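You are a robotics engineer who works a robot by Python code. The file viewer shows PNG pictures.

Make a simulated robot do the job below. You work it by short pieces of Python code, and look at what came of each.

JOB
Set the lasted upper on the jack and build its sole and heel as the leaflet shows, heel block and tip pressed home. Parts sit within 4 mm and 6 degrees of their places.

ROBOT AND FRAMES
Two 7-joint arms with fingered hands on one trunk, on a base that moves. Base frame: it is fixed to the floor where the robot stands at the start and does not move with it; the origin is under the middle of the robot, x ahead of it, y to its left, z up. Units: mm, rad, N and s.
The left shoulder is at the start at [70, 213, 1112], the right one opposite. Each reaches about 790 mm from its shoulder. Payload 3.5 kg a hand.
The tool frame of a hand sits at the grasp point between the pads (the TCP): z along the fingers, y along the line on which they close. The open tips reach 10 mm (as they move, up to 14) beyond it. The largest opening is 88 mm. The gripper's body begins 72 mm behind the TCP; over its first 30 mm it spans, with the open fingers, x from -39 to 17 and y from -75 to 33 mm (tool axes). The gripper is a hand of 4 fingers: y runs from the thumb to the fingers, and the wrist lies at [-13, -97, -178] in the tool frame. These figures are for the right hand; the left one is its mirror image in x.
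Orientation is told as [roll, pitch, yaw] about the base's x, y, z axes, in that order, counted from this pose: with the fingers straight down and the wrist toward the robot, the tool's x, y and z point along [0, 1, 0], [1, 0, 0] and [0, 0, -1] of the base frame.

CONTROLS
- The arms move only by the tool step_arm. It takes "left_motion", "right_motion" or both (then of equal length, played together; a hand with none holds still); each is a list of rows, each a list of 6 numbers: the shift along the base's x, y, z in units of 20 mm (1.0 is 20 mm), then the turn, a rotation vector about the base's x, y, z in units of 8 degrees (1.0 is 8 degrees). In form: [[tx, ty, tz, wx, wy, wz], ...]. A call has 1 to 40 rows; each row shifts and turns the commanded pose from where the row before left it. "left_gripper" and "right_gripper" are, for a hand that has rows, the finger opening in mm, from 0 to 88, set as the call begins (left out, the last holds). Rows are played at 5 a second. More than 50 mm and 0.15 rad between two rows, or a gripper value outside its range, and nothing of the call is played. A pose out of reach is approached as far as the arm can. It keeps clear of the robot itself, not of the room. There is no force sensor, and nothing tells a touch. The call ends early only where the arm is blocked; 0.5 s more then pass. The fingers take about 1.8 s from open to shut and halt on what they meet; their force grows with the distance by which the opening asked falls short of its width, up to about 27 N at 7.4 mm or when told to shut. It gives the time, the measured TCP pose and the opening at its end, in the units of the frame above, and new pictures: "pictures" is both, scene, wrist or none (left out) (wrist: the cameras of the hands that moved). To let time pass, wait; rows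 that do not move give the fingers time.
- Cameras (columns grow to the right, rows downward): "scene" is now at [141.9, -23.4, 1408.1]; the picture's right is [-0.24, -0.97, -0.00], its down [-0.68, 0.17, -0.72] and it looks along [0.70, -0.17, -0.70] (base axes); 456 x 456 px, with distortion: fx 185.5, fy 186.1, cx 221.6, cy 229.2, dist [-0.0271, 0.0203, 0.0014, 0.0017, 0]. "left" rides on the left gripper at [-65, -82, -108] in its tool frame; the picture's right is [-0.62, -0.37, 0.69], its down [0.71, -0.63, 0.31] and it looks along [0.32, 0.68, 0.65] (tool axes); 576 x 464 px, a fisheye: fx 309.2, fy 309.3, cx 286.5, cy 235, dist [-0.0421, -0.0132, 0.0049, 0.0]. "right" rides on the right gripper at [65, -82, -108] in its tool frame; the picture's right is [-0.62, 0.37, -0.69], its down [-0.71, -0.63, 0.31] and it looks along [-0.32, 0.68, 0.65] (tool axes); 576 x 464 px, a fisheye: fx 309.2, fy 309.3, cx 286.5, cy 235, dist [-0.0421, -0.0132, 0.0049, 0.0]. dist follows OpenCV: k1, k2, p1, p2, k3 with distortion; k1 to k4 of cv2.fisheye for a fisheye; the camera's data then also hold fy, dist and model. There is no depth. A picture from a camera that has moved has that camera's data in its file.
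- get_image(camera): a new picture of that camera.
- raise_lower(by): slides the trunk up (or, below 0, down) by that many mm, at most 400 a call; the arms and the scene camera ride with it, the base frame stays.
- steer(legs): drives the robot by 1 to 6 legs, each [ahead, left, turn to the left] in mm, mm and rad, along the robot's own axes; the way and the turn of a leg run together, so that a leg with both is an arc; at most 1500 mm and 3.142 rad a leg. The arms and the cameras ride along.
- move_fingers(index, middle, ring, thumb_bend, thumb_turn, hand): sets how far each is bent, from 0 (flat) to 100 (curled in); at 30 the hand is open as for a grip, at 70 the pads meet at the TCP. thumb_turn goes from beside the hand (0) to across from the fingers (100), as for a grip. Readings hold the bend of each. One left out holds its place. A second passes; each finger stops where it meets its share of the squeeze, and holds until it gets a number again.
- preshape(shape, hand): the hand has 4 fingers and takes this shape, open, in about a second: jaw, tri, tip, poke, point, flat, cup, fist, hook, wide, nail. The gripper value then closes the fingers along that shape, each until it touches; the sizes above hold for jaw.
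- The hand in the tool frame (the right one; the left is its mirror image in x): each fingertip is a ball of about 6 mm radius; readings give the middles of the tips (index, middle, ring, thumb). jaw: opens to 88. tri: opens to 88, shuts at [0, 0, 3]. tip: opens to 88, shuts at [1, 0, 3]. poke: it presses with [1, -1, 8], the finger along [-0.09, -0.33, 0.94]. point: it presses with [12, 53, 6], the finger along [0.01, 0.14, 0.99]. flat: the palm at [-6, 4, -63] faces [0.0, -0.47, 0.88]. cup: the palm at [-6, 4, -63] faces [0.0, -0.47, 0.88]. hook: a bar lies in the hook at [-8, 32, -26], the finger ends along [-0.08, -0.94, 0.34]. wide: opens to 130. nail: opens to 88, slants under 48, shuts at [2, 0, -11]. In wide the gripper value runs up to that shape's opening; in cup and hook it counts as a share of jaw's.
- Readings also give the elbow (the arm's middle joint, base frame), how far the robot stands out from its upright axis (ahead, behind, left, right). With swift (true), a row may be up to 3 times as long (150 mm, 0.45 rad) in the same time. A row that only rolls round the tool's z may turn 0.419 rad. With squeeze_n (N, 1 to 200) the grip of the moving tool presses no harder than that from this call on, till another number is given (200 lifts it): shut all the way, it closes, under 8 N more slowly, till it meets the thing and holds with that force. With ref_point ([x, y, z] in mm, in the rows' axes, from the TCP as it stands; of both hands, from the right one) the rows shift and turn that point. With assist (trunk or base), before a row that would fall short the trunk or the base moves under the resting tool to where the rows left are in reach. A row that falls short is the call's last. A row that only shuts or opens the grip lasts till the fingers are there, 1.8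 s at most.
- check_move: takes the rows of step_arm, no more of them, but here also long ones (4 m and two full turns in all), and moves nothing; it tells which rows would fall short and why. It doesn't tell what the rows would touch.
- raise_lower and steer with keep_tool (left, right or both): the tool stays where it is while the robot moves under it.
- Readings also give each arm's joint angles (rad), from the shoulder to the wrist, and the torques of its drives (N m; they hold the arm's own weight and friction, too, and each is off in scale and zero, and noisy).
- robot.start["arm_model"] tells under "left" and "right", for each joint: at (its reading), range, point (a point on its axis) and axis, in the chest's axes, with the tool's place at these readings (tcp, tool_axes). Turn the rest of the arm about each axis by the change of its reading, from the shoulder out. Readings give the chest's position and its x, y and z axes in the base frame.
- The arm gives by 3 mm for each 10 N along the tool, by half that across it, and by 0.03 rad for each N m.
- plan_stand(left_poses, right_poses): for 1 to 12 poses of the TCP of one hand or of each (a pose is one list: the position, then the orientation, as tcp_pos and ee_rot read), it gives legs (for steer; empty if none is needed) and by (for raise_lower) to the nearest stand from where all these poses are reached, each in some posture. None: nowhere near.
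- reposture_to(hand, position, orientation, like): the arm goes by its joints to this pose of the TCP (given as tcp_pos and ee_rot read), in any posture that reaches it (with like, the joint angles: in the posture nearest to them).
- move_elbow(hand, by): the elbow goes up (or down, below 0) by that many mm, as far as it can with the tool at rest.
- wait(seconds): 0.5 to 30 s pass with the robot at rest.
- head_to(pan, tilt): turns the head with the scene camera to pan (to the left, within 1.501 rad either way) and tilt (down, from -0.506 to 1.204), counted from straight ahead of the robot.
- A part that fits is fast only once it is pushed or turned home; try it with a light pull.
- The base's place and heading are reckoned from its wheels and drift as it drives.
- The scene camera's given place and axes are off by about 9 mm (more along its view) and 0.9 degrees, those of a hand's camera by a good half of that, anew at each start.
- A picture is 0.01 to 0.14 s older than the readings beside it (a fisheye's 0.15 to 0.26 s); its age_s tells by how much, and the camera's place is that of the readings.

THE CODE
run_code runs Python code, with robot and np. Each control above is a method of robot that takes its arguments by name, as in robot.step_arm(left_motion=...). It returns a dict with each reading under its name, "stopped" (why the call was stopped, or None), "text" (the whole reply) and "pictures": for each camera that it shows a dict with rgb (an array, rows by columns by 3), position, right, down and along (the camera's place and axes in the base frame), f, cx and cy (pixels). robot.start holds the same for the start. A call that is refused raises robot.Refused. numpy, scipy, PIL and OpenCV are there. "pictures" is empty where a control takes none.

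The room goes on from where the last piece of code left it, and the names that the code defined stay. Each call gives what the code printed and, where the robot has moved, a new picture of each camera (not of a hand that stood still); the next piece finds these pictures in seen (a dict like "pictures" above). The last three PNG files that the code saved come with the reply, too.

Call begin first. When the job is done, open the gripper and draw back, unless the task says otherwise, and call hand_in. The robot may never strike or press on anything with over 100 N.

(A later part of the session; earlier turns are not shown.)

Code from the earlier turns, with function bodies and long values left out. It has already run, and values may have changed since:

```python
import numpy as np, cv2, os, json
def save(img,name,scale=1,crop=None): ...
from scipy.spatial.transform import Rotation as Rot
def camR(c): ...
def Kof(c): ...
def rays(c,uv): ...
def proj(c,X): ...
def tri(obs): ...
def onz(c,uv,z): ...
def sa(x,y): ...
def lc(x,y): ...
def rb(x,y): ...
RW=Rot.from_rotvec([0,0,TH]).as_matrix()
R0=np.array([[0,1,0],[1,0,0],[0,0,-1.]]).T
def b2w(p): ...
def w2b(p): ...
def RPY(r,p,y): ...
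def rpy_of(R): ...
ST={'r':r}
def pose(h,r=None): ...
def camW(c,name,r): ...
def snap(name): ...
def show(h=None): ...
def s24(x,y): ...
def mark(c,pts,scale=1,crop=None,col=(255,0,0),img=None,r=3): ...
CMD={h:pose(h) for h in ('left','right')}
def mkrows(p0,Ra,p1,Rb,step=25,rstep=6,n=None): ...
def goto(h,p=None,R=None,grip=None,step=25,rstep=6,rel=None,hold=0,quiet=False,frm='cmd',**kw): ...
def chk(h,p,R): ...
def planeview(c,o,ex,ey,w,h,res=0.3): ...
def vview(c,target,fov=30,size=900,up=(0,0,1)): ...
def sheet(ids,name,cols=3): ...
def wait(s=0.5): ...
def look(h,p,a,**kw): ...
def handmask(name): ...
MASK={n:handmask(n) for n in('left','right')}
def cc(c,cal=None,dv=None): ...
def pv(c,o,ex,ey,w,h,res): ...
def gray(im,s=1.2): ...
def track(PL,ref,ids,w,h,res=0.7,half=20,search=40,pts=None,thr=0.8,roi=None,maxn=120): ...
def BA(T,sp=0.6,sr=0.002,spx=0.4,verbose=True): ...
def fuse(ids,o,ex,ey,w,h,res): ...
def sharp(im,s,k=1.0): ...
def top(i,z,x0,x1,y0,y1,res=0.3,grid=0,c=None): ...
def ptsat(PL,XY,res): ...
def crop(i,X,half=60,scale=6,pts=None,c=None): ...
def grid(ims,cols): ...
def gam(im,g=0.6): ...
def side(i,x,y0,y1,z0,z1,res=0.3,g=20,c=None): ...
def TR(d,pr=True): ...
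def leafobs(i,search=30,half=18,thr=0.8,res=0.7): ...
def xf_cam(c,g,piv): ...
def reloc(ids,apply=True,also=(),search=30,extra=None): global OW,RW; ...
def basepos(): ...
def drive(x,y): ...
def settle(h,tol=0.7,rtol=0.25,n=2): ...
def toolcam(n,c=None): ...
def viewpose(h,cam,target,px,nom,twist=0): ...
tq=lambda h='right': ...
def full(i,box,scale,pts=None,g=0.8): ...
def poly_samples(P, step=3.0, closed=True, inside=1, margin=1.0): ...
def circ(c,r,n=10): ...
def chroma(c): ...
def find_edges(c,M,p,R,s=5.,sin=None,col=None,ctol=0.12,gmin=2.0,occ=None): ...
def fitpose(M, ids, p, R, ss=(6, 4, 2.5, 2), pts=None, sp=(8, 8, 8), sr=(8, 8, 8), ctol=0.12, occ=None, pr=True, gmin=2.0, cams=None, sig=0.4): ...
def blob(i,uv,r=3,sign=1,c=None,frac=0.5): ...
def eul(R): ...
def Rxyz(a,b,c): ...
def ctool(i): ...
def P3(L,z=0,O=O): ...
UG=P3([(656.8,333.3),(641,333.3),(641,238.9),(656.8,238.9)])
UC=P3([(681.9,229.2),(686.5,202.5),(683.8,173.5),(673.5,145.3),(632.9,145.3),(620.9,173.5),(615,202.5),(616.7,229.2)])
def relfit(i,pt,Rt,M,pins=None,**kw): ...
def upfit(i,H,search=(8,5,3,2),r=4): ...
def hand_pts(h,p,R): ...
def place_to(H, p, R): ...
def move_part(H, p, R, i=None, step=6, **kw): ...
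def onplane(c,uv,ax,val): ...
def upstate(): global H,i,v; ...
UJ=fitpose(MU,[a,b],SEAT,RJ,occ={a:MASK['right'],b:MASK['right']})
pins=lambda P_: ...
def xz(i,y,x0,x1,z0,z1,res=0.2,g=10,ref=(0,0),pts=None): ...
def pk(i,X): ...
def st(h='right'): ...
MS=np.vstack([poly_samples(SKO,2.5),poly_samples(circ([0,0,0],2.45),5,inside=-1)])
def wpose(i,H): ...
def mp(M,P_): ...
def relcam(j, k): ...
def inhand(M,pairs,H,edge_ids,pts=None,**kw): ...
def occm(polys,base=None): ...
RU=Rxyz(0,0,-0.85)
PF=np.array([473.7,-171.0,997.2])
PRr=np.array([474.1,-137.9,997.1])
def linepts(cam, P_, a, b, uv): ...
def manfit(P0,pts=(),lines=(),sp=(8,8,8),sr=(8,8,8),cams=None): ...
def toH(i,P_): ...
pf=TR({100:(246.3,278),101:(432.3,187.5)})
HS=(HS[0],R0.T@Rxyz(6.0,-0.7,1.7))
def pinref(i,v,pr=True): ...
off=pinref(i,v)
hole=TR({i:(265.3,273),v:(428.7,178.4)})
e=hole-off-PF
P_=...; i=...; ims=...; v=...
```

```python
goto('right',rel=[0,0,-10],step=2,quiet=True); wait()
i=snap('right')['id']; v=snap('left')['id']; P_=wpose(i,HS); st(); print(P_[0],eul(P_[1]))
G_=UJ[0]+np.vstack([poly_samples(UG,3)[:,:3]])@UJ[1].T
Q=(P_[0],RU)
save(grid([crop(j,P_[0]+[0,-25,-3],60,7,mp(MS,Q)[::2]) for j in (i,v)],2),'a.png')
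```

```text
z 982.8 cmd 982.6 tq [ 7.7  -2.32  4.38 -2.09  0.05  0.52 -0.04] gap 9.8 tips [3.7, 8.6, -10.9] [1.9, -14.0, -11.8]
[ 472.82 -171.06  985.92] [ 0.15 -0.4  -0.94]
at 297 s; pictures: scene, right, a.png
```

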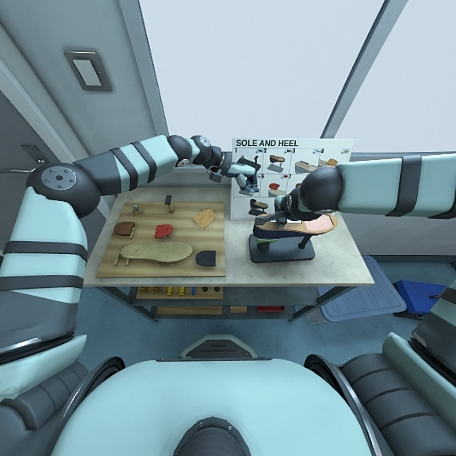

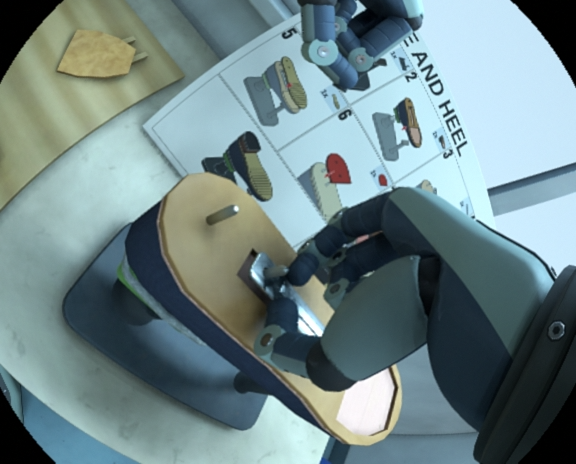

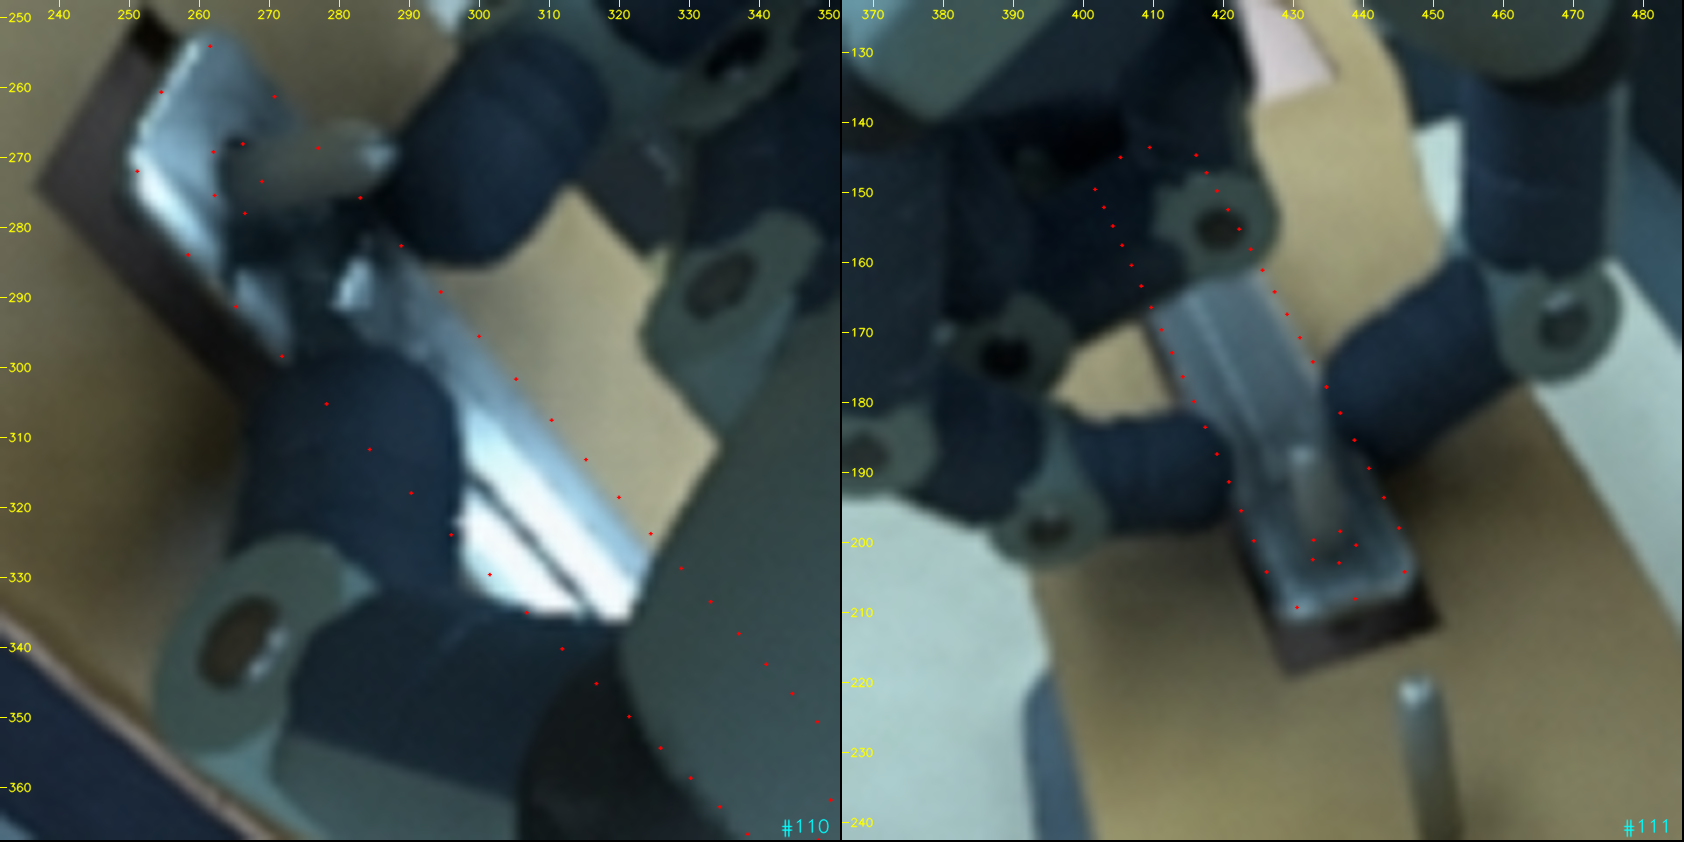

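```python
goto('right',rel=[0,0,-2.6],step=1.5,quiet=True); wait(); st(); i0=snap('right')['id']; v0=snap('left')['id']
goto('right',grip=22,hold=4,quiet=True); wait(); st(); i1=snap('right')['id']; v1=snap('left')['id']
goto('right',rel=[0,0,45],step=6); 
a=look('right',[465,-280,1050],(0,0,5)); v=snap('left')['id']; reloc([a,v],apply=False)
save(grid([crop(j,[473,-195,981],60,6) for j in (i0,v0,i1,v1)],4),'a.png')
save(grid([top(j,980,450,500,-275,-150,0.1,10) for j in (a,v)],1),'b.png')
```

```text
z 980.3 cmd 980.0 tq [ 8.11 -2.75  4.43 -2.2   0.07  0.55 -0.04] gap 9.8 tips [3.7, 8.6, -10.9] [1.9, -14.0, -11.8]
   z 980.4 cmd 980.0 tq [ 7.76 -2.32  4.4  -2.16  0.05  0.5  -0.02] gap 21.9 tips [2.3, 17.0, -10.8] [1.0, -17.0, -12.2]
right at [ 474.83 -189.35 1025.2 ] rpy [-5.9   0.29 -2.66] err [ 1.96 -1.4   0.15] [ 0.18 -0.28  0.13] gap 21.9 t 302.4
right at [ 466.59 -279.9  1048.2 ] rpy [ 0.11 -0.06  5.08] err [ 1.59  0.1  -1.8 ] [ 0.12 -0.05  0.08] gap 21.9 t 303.8
reloc shift [ 0. -0.] yaw 0.00 {116: 73, 117: 31} cost 56.4
   116 [ 0.35 -0.11  0.34] [ 0.01 -0.05 -0.01]
   117 [ 0.06 -0.64 -0.27] [0.09 0.01 0.03]
at 304 s; pictures: scene, right, b.png
```

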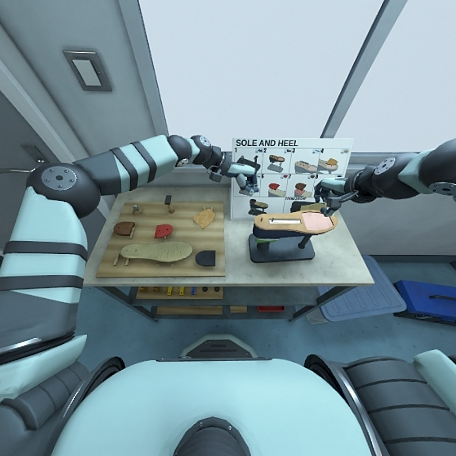

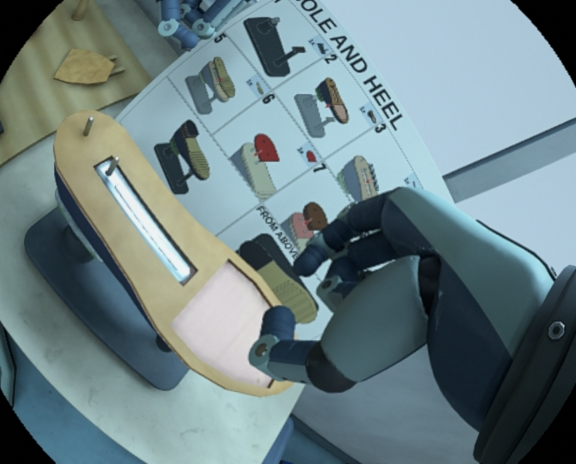

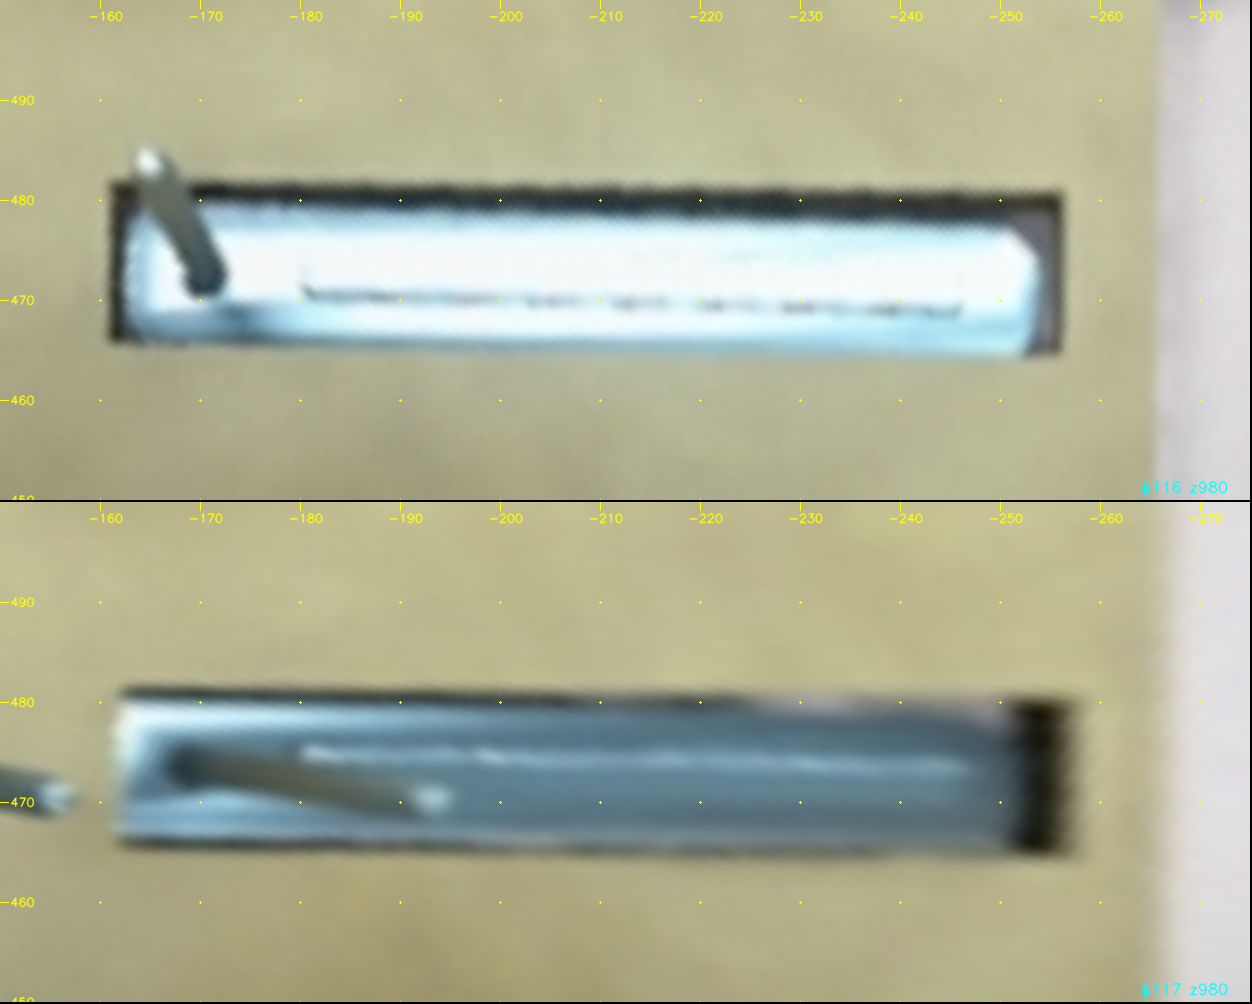

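```python
CK={29:[(602.3,91.8),(623.2,77),(642.3,52.3),(653.2,24.5),(622.8,-0.3),(593.5,10),(571,29),(555.5,49.8)],
    37:[(602.3,90.8),(622.7,75),(640.8,51),(652.3,21.3),(622.3,-2),(593,9.5),(570.5,29.5),(554.7,51.2)],
    36:[(603.3,91),(624,76.5),(643,52),(654.3,24),(623,-0.6),(593,10),(569.5,28.5),(553.8,49)]}
CV=[]
for k in range(8):
    CV.append(TR({j:pk(j,[*CK[j][k],834]) for j in CK}))
CV=np.array(CV); m=CV.mean(0); n=np.linalg.svd(CV-m)[2][2]; n*=np.sign(n[2]); print(n)
def frame_from(n,yaw):
    ey=Rxyz(0,0,yaw)@[0,1,0]; ey=ey-n*(ey@n); ey/=np.linalg.norm(ey); return np.stack([np.cross(ey,n),ey,n],1)
Rc=frame_from(n,41.3); loc=(CV-(CV[0]+CV[7])/2)@Rc; print(loc)
print(np.array(UC)-(np.array(UC[0])+UC[7])/2)
```

```text
[602.01  90.99 836.09] [0.3, 0.2, 0.4]
[621.78  75.99 838.06] [0.2, 0.2, 0.1]
[640.36  51.9  837.76] [0.6, 0.7, 0.3]
[649.79  24.35 841.23] [0.3, 0.1, 0.2]
[621.44  -0.14 837.42] [0.5, 0.1, 0.2]
[593.02   9.96 834.59] [0.5, 0.2, 0.2]
[570.83  28.66 831.3 ] [0.7, 0.2, 0.3]
[555.2   49.76 829.73] [0.8, 0.2, 0.5]
[-0.11 -0.    0.99]
[[ 31.34   0.01   0.48]
 [ 36.46 -24.36   0.3 ]
 [ 34.49 -54.63  -1.98]
 [ 23.73 -81.8    0.52]
 [-13.92 -81.45  -0.03]
 [-28.79 -55.06   0.29]
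 [-33.39 -26.24  -0.58]
 [-31.34  -0.01  -0.48]]
[[ 32.6   0.    0. ]
 [ 37.2 -26.7   0. ]
 [ 34.5 -55.7   0. ]
 [ 24.2 -83.9   0. ]
 [-16.4 -83.9   0. ]
 [-28.4 -55.7   0. ]
 [-34.3 -26.7   0. ]
 [-32.6   0.    0. ]]
at 304 s; pictures: none, as the robot has not moved
```

```python
def park_left():
    p,R=CMD['left']; goto('left',p+[0,110,30],quiet=True); goto('left',[430,200+basepos()[1],1090],RPY(0,0,0),quiet=True)
park_left()
goto('right',[480,-230,1080],RPY(0,0,0))
ST['r']=robot.preshape(shape='tri',hand='right')
for g in (88,70,56):
    r=goto('right',grip=g,hold=3,quiet=True,squeeze_n=200); print(g,r['right_finger_gap'],r['right_fingertips'])
goto('right',grip=88,hold=2,quiet=True)
drive(15,170)
a=look('right',[540,-70,1080],(0,0,5)); b=look('right',[580,0,1040],(0,0,-10)); reloc([a,b])
CKO=[[31.5,0,0],[36.1,-25.4,0],[33.4,-54.3,0],[23.4,-81.7,0],[-15.6,-81.7,0],[-27.3,-54.2,0],[-33.1,-25.4,0],[-31.5,0,0]]
MC=poly_samples(CKO,2.5)
PC=fitpose(MC,[a,b,29,13,36,37,76],(CV[0]+CV[7])/2,Rc,ss=(3,2,2),ctol=0.2)
PC=fitpose(MC,[a,b,29,13,36,37],*PC,ss=(3,2,2),ctol=0.2)
save(grid([crop(j,[605,45,835],70,5,mp(MC,PC)) for j in (a,b)],2),'a.png')
```

```text
right at [ 482.88 -230.07 1080.1 ] rpy [ 0.   -0.06  0.03] err [ 2.88 -0.07  0.1 ] [ 0.   -0.06  0.03] gap 21.9 t 310.4
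88 88.1 [[6.7, 50.6, 2.4], [-7.8, 50.3, 2.3], [-21.4, -5.5, -47.3], [-0.6, -50.1, 0.9]]
70 69.4 [[6.8, 40.7, 3.5], [-7.0, 40.4, 3.9], [-21.4, -5.5, -47.3], [0.4, -40.6, 3.0]]
56 56.0 [[7.1, 33.2, 2.8], [-7.0, 33.4, 2.8], [-21.4, -5.5, -47.3], [-0.3, -34.7, 2.4]]
base [ 17.29 171.42   0.  ] stopped None
right at [ 539.88  -70.84 1079.9 ] rpy [ 0.11 -0.23  5.08] err [-0.12 -0.84 -0.1 ] [ 0.13 -0.22  0.08] gap 81.7 t 322.1
right at [ 579.48    0.06 1040.4 ] rpy [ -0.06  -0.11 -10.05] err [-0.52  0.06  0.4 ] [-0.08 -0.1  -0.05] gap 81.7 t 324.4
reloc shift [ 1.9  -2.32] yaw 0.11 {118: 39, 119: 19} cost 14.1
   118 [-0.15  0.35 -0.69] [0.13 0.06 0.05]
   119 [ 0.15 -0.35  0.16] [ 0.03 -0.03 -0.03]
fit p [578.55  70.49 834.66] rot [-2.56 -3.42 41.69] sd [0.06 0.05 0.2  0.21 0.22 0.08] {118: (105, 0.21), 119: (105, 0.37), 29: (105, 0.23), 13: (105, 0.22), 36: (105, 0.26), 37: (105, 0.17), 76: (88, 1.31)}
fit p [578.72  70.56 834.26] rot [-2.81 -3.57 41.63] sd [0.06 0.05 0.19 0.21 0.22 0.08] {118: (105, 0.19), 119: (105, 0.41), 29: (105, 0.2), 13: (105, 0.21), 36: (105, 0.25), 37: (105, 0.2)}
at 325 s; pictures: scene, right, left, a.png
```

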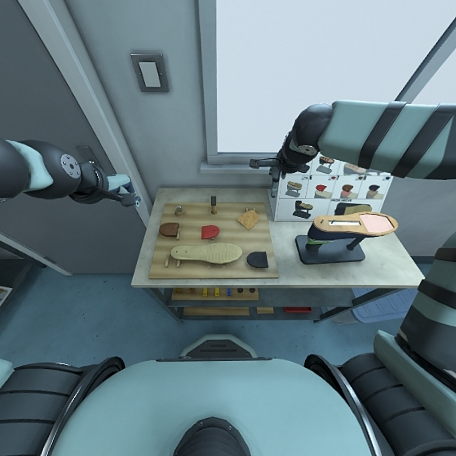

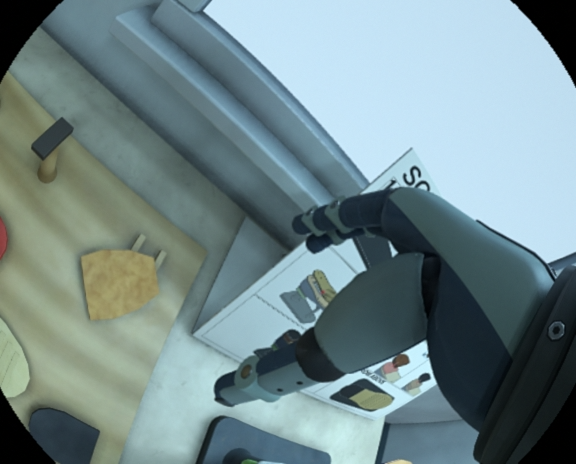

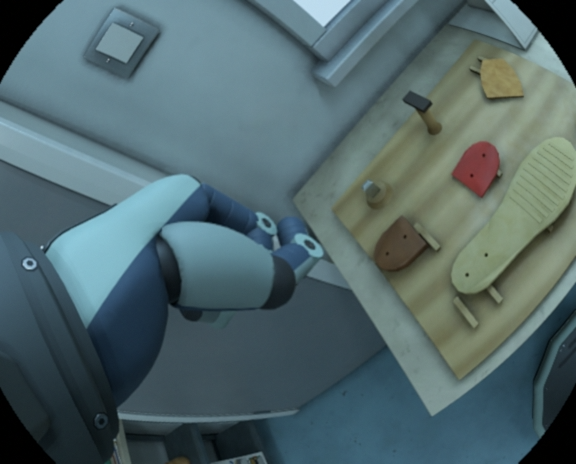

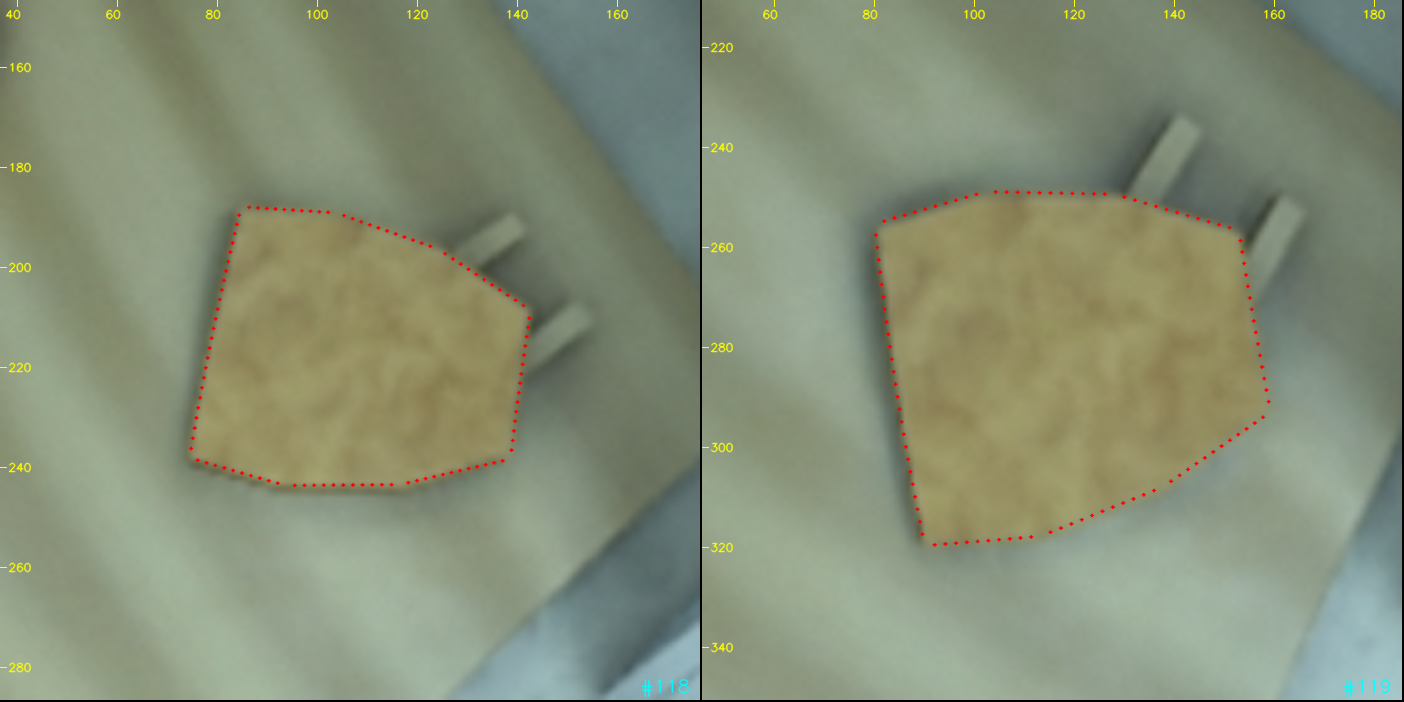

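```python
AM=robot.start['arm_model']
def fk(h,q=None,r=None):
    r=r or ST['r']; m=AM[h]; q=np.array(r[h+'_joint angles']) if q is None else q
    R=np.eye(3);t=np.zeros(3);P_=[];A=[]
    for k in range(7):
        p=R@np.array(m['point'][k])+t; a=R@np.array(m['axis'][k]); a/=np.linalg.norm(a); P_.append(p);A.append(a)
        Rk=Rot.from_rotvec(a*(q[k]-m['at'][k])).as_matrix(); R=Rk@R; t=Rk@(t-p)+p
    P_.append(R@np.array(m['tcp'])+t)
    C=np.array(r['chest axes']).T; 
    return b2w(np.array(P_)@C.T+r['chest position']),np.array(A)@C.T@RW
def clear(h,pts):
    P_,_=fk(h); seg=np.vstack([np.linspace(P_[k],P_[k+1],12) for k in (3,4,5)])
    return min(np.linalg.norm(seg-q,axis=1).min() for q in np.asarray(pts,float).reshape(-1,3))
SHOE=np.array([PF,PRr,[473,-118,981],[445,-145,981],[502,-145,981],[473,-250,981],[473,-360,981]])
def force(h,t0):
    # rough contact force at the TCP from the change of the joint torques
    P_,A=fk(h); J=np.array([np.cross(A[k],P_[7]-P_[k]) for k in range(7)])/1000; w=1/np.array([.35,.35,.2,.2,.06,.05,.05])
    return -np.linalg.lstsq(J*w[:,None],(tq(h)-t0)*w,rcond=None)[0]
PCk=(np.array([578.7,70.5,833.3]),frame_from(np.array([-0.095,-0.005,0.9955]),41.6))
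GR=PCk[1]@R0; GP=PCk[0]+PCk[1]@[1.5,-27,3.3]; print(GP,rpy_of(GR))
goto('right',GP+[0,0,110],GR,step=20); print(clear('right',SHOE),fk('right')[0][3:])
goto('right',GP+[0,0,45],GR,step=15); settle('right'); wait(); print(clear('right',SHOE)); c1=snap('right')['id']
save(full(c1,(100,150,460,464),3,mp(MC,PCk)),'a.png')
```

```text
[597.31  51.24 838.29] [-3.4  -4.27 41.6 ]
right at [598.24  51.74 946.9 ] rpy [-3.32 -4.24 41.69] err [ 0.93  0.5  -1.39] [0.04 0.08 0.09] gap 81.7 t 329.7
168.26046878832628 [[ 311.83 -185.24 1242.75]
 [ 472.14  -47.59 1169.89]
 [ 516.04  -21.69 1118.59]
 [ 544.99    0.4  1077.34]
 [ 597.16   52.78  948.11]]
right at [599.21  52.08 882.8 ] rpy [-3.32 -4.24 41.69] err [ 1.9   0.84 -0.49] [0.04 0.08 0.09] gap 81.7 t 331.1
right settled [597.76  50.71 884.1 ] [-3.32 -4.13 41.63]
128.60298516646992
at 333 s; pictures: scene, right, a.png
```

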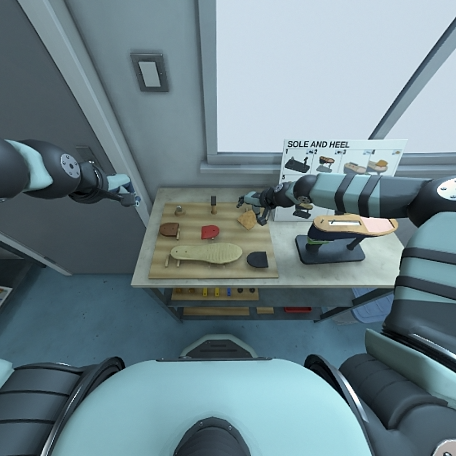

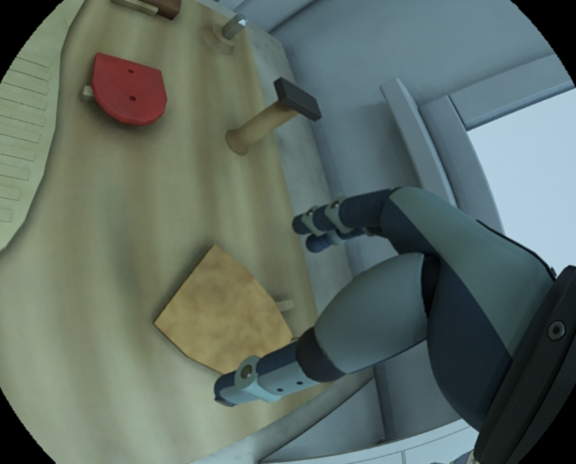

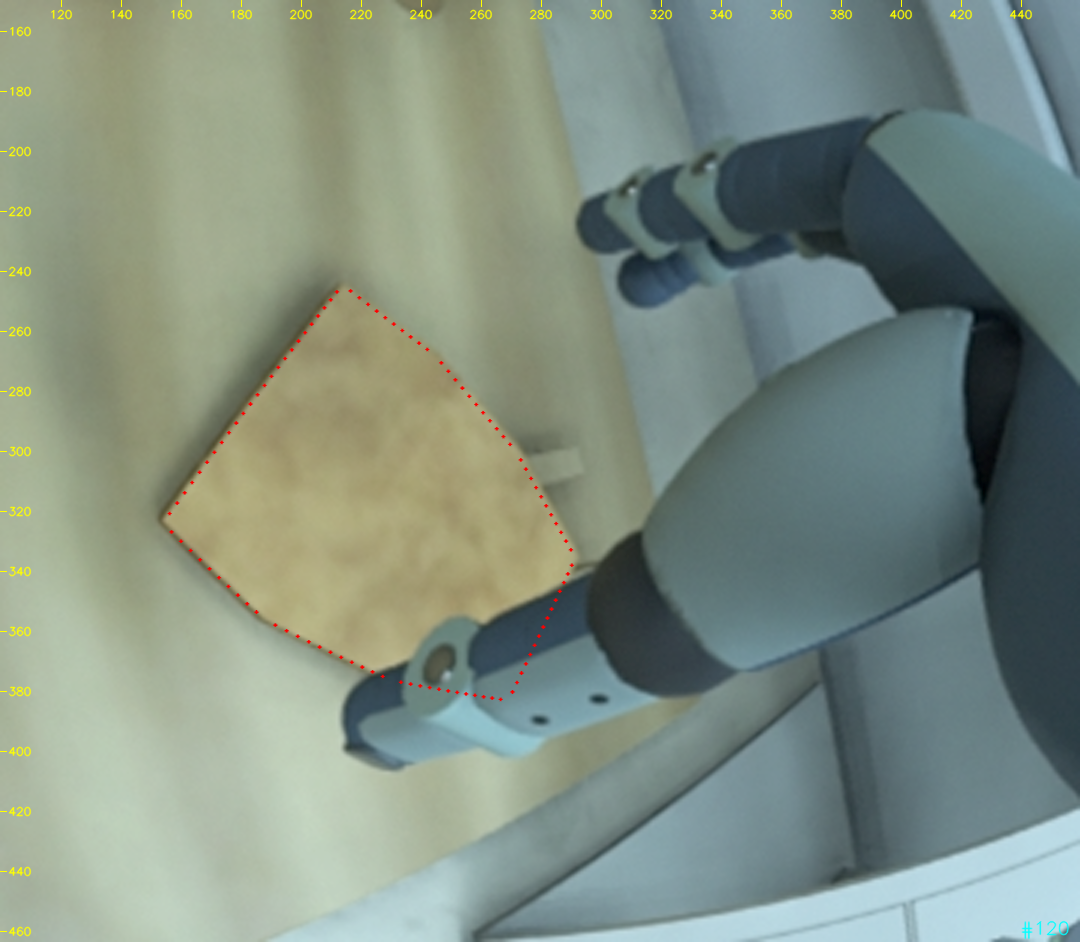

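```python
goto('right',GP+[0,0,12],grip=80,step=8); settle('right'); wait(); t0=tq(); st(); print(clear('right',SHOE))
for dz in (5,2,0,-1.5,-3):
    goto('right',GP+[0,0,dz],step=2,quiet=True); wait(); st(); F=force('right',t0); print('   F',F)
    if t0[5]-tq()[5]>0.15: break
c2=snap('right')['id']; save(full(c2,(150,150,460,464),3,mp(MC,PCk)),'a.png')
```

```text
right at [597.43  49.45 851.2 ] rpy [-3.32 -4.18 41.63] err [ 0.12 -1.8   0.91] [-0.    0.12  0.03] gap 80.8 t 335.9
right settled [597.69  52.65 849.9 ] [-3.32 -4.13 41.63]
   z 849.9 cmd 850.3 tq [11.19 -1.35  5.73 -1.48 -0.66  0.19 -0.04] gap 80.8 tips [7.1, 46.4, 2.5] [-0.2, -46.8, 2.1]
108.45284991725919
   z 842.7 cmd 843.3 tq [11.54 -0.91  5.97 -1.37 -0.69  0.2  -0.01] gap 80.8 tips [7.1, 46.4, 2.5] [-0.2, -46.8, 2.1]
   F [ 0.6   0.44 -1.22]
   z 840.9 cmd 840.3 tq [10.95 -1.61  5.48 -1.23 -0.61  0.15 -0.01] gap 80.0 tips [7.1, 46.4, 2.5] [-0.2, -46.8, 2.1]
   F [-0.05 -0.3   0.83]
   z 840.8 cmd 838.3 tq [10.28 -1.54  4.95 -0.94 -0.51  0.16 -0.05] gap 80.4 tips [7.1, 46.4, 2.5] [-0.2, -46.8, 2.1]
   F [-0.66 -0.68  2.65]
   z 839.1 cmd 836.8 tq [ 9.84 -2.08  4.26 -1.25 -0.37  0.09 -0.04] gap 78.2 tips [7.1, 46.4, 2.5] [-0.2, -46.8, 2.1]
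   F [-1.05 -0.83  4.24]
   z 839.0 cmd 835.3 tq [ 8.93 -2.28  3.89 -1.24 -0.34  0.24 -0.06] gap 78.0 tips [7.1, 46.4, 2.5] [-0.2, -46.8, 2.1]
   F [-3.01 -1.81  7.08]
at 343 s; pictures: scene, right, a.png
```

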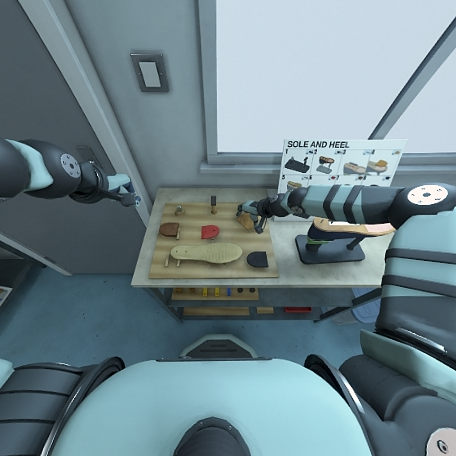

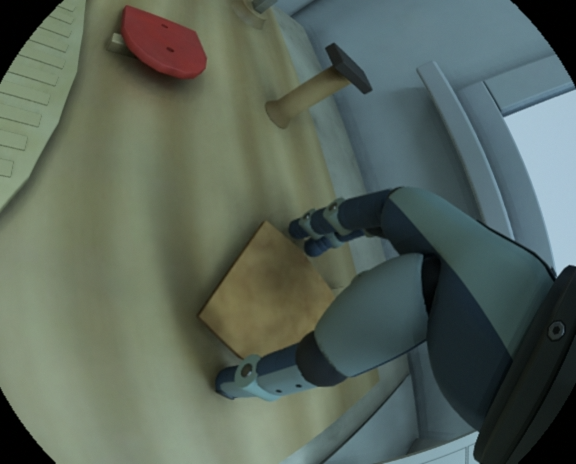

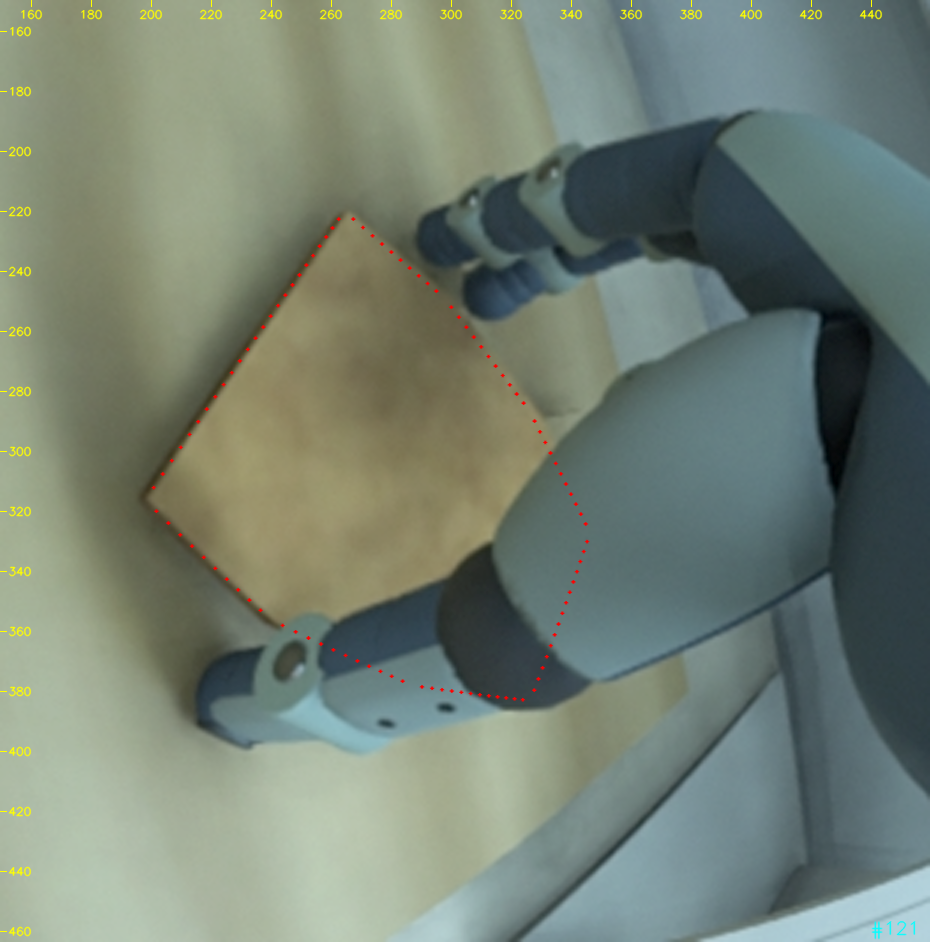

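```python
goto('right',GP+[0,0,1.8],step=2,quiet=True); wait(); st()
goto('right',grip=50,squeeze_n=4,hold=6,quiet=True); wait(); st(); print(ST['r']['right_fingertips']); c3=snap('right')['id']
goto('right',rel=[0,0,15],step=5,quiet=True); wait(); st(); c4=snap('right')['id']
save(grid([full(j,(170,190,420,420),3.5) for j in (c3,c4)],2),'a.png')
```

```text
z 841.3 cmd 840.1 tq [10.9  -1.98  5.08 -1.34 -0.43 -0.02  0.  ] gap 77.1 tips [7.1, 46.4, 2.5] [0.2, -43.1, 1.3]
   z 840.7 cmd 840.1 tq [10.3  -1.55  4.91 -1.22 -0.57  0.15 -0.05] gap 66.4 tips [7.9, 37.2, 2.6] [0.5, -40.1, 2.8]
[[7.9, 37.2, 2.6], [-8.7, 38.5, 3.8], [-21.4, -4.5, -51.7], [0.5, -40.1, 2.8]]
   z 855.0 cmd 855.1 tq [11.1  -1.59  5.88 -1.59 -0.69  0.19 -0.02] gap 52.6 tips [7.2, 31.2, 4.1] [-0.2, -31.0, 2.8]
at 349 s; pictures: scene, right, a.png
```

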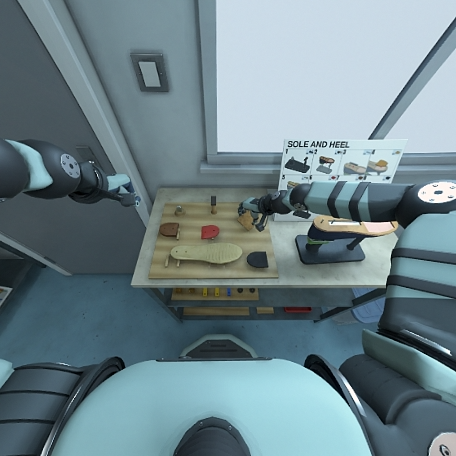

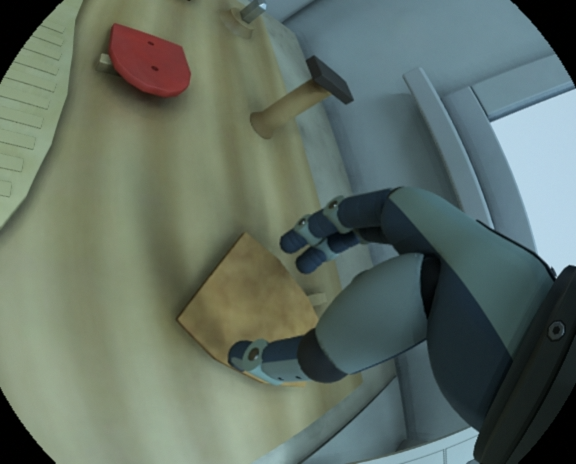

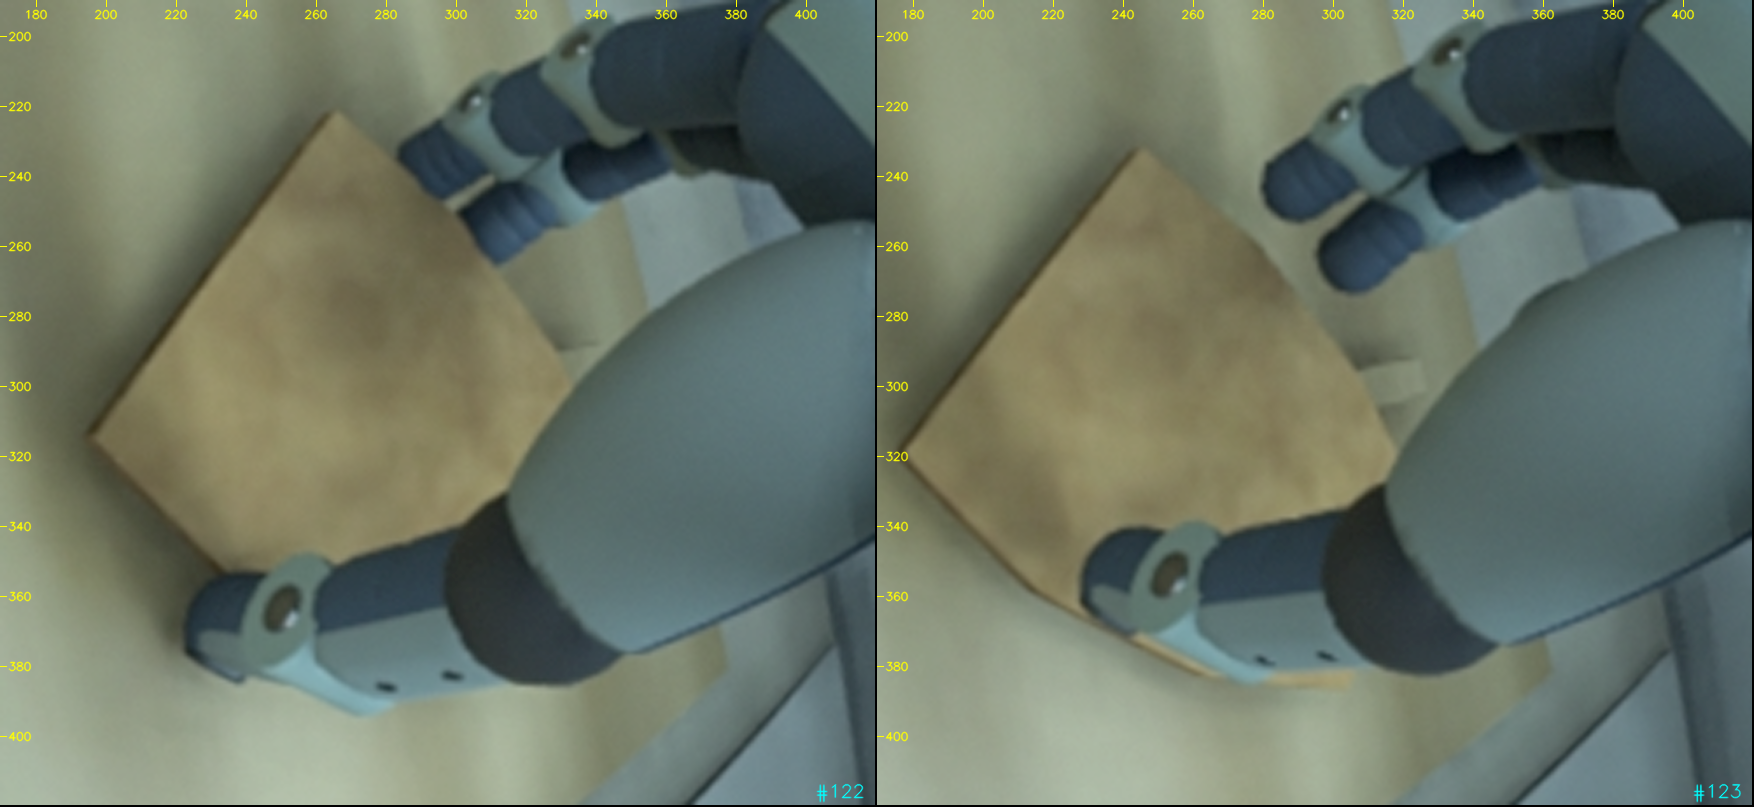

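```python
goto('right',rel=[0,0,10],grip=80,squeeze_n=200,hold=3,quiet=True); wait(); c5=snap('right')['id']
P_=fitpose(MC,[c5],*PCk,ss=(4,2,2),ctol=0.2,occ={c5:MASK['right']},sp=(5,5,0.5),sr=(1,1,5))
def fist_pts(h,p,R):
    s=-1 if h=='left' else 1
    T=np.array([[x,y,z] for x in (-39,23) for y in (-44,35) for z in (-10,-60)]+[[75,-90,-115],[-13,-97,-178]])*[s,1,1]
    return p+T@R.T
for cam in ([450,216,900],[440,230,885]):
  for px in ((440,220),(480,260),(500,220),(470,300)):
    p,R=viewpose('left',cam,[597,51,835],px,(0,-30,-30)); hp=fist_pts('left',p,R)
    print(cam,px,p,rpy_of(R),'low',hp[np.argmin(hp[:,2])].round(0),'maxx',hp[np.argmax(hp[:,0])].round(0),chk('left',p,R)[:90].split('\n')[0])
```

```text
fit p [578.4   69.68 833.44] rot [-3.84 -4.43 39.62] sd [0.27 0.06 0.43 0.39 0.27 0.18] {124: (64, 0.09)}
[450, 216, 900] (440, 220) [589.07 165.1  879.34] [-10.01 -45.45 -36.28] low [586. 217. 850.] maxx [631. 184. 906.] every row is in reach
[450, 216, 900] (480, 260) [592.09 169.48 901.87] [-15.61 -55.25 -29.61] low [591. 217. 865.] maxx [630. 194. 930.] every row is in reach
[450, 216, 900] (500, 220) [596.85 188.22 895.41] [-12.49 -52.3  -24.73] low [588. 236. 861.] maxx [632. 216. 924.] every row is in reach
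[450, 216, 900] (470, 300) [586.73 156.72 912.22] [-19.58 -59.65 -31.71] low [592. 201. 872.] maxx [626. 180. 941.] every row is in reach
[440, 230, 885] (440, 220) [579.46 176.97 875.13] [-10.96 -49.95 -36.11] low [579. 227. 843.] maxx [620. 197. 903.] every row is in reach
[440, 230, 885] (480, 260) [581.29 182.65 897.35] [-18.07 -59.59 -28.03] low [582. 228. 858.] maxx [618. 209. 926.] every row is in reach
[440, 230, 885] (500, 220) [586.64 201.13 889.67] [-15.88 -56.37 -22.4 ] low [580. 247. 852.] maxx [621. 231. 918.] every row is in reach
[440, 230, 885] (470, 300) [575.13 170.38 908.33] [-21.6  -64.1  -30.48] low [583. 212. 867.] maxx [612. 195. 938.] every row is in reach
at 350 s; pictures: scene, right
```

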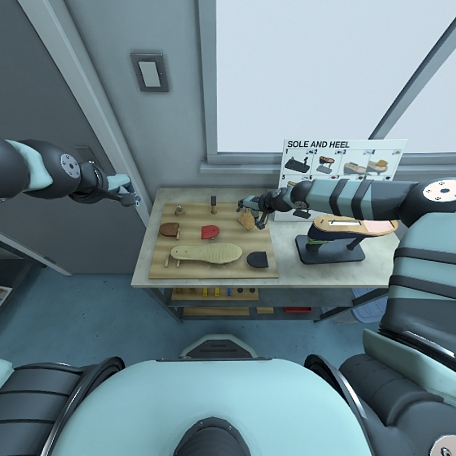

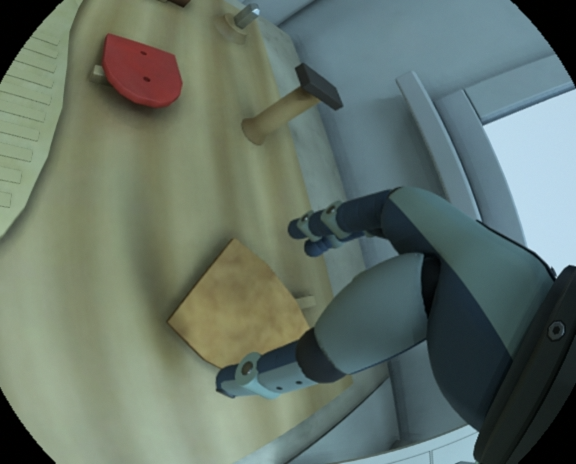

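```python
VP5=viewpose('left',[425,225,895],[597,51,835],(480,260),(0,-30,-30)); hp=fist_pts('left',*VP5); print(VP5[0],rpy_of(VP5[1]),hp[np.argmin(hp[:,2])],hp[np.argmax(hp[:,0])])
goto('left',VP5[0]+[-20,60,110],VP5[1]); goto('left',*VP5,step=12)
PCk=(np.array([578.4,69.8,833.3]),frame_from(np.array([-0.095,-0.005,0.9955]),39.8))
GR=PCk[1]@R0; GP=PCk[0]+PCk[1]@[1.5,-27,3.3]
goto('right',GP+[0,0,10],GR,step=5); settle('right'); wait(); t0=tq()
goto('right',GP+[0,0,2.5],GR,step=2); wait(); st(); print(force('right',t0))
i=snap('right')['id']; v=snap('left')['id']
def vplane(i,o,ex,w,z0,z1,res=0.1,g=10,pts=None):
    c=cc(i); ex=np.array(ex,float); o=np.array([o[0],o[1],z1])-ex*w/2
    im,mk,uv=pv(c,o,ex,[0,0,-1],w,z1-z0,res); im=gam(im,0.75).copy()
    for z in np.arange(np.ceil(z0/5)*5,z1,5):
        v_=int(round((z1-z)/res)); cv2.putText(im,'%d'%z,(2,v_+4),0,0.4,(255,255,0),1,cv2.LINE_AA)
        for x in np.arange(-(w//2//g)*g,w/2,g): cv2.circle(im,(int(round((x+w/2)/res)),v_),1,(255,255,0),-1)
    for x in np.arange(-(w//2//g)*g,w/2,g): cv2.putText(im,'%d'%x,(int((x+w/2)/res)-10,12),0,0.4,(255,255,0),1,cv2.LINE_AA)
    for q in (pts if pts is not None else []):
        d=q-c['position']; n=np.cross(ex,[0,0,1]); q=c['position']+d*((o-c['position'])@n)/(d@n)
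        cv2.circle(im,(int(round((q-o)@ex/res)),int(round((z1-q[2])/res))),2,(255,0,0),-1)
    return im
def tipsW(h='right'):
    p,R=pose(h); return p+np.array(ST['r'][h+'_fingertips'])@R.T
EX=-Rxyz(0,0,39.8)@[1,0,0]
save(vplane(v,GP,EX,130,810,875,0.08,pts=np.vstack([tipsW()[[0,1,3]],PCk[0]+np.array(CKO)@PCk[1].T])),'a.png')
```

```text
[568.69 184.84 904.94] [-14.17 -58.25 -28.3 ] [567.28 231.33 867.61] [603.88 211.62 934.78]
left at [ 547.06  243.36 1016.8 ] rpy [-14.15 -58.38 -28.56] err [-1.63 -1.48  1.86] [-0.06 -0.13 -0.25] gap 0.1 t 353.2
left at [568.3  184.04 904.3 ] rpy [-14.44 -58.33 -28.44] err [-0.39 -0.8  -0.64] [-0.16 -0.   -0.38] gap 0.1 t 356.7
right at [595.32  50.12 847.4 ] rpy [-3.44 -4.24 39.62] err [-1.08  0.16 -0.83] [-0.22 -0.   -0.19] gap 79.3 t 358.0
right settled [598.23  48.19 848.8 ] [-3.5  -4.3  40.08]
right at [597.97  49.05 839.4 ] rpy [-3.32 -4.18 40.14] err [ 1.57 -0.91 -1.33] [-0.17  0.11  0.33] gap 79.3 t 361.1
   z 839.4 cmd 840.7 tq [11.14 -1.82  5.48 -1.34 -0.58  0.21 -0.06] gap 79.3 tips [7.7, 46.2, 4.5] [-0.1, -46.9, 1.6]
[-0.03  0.18  0.46]
at 362 s; pictures: scene, right, left, a.png
```

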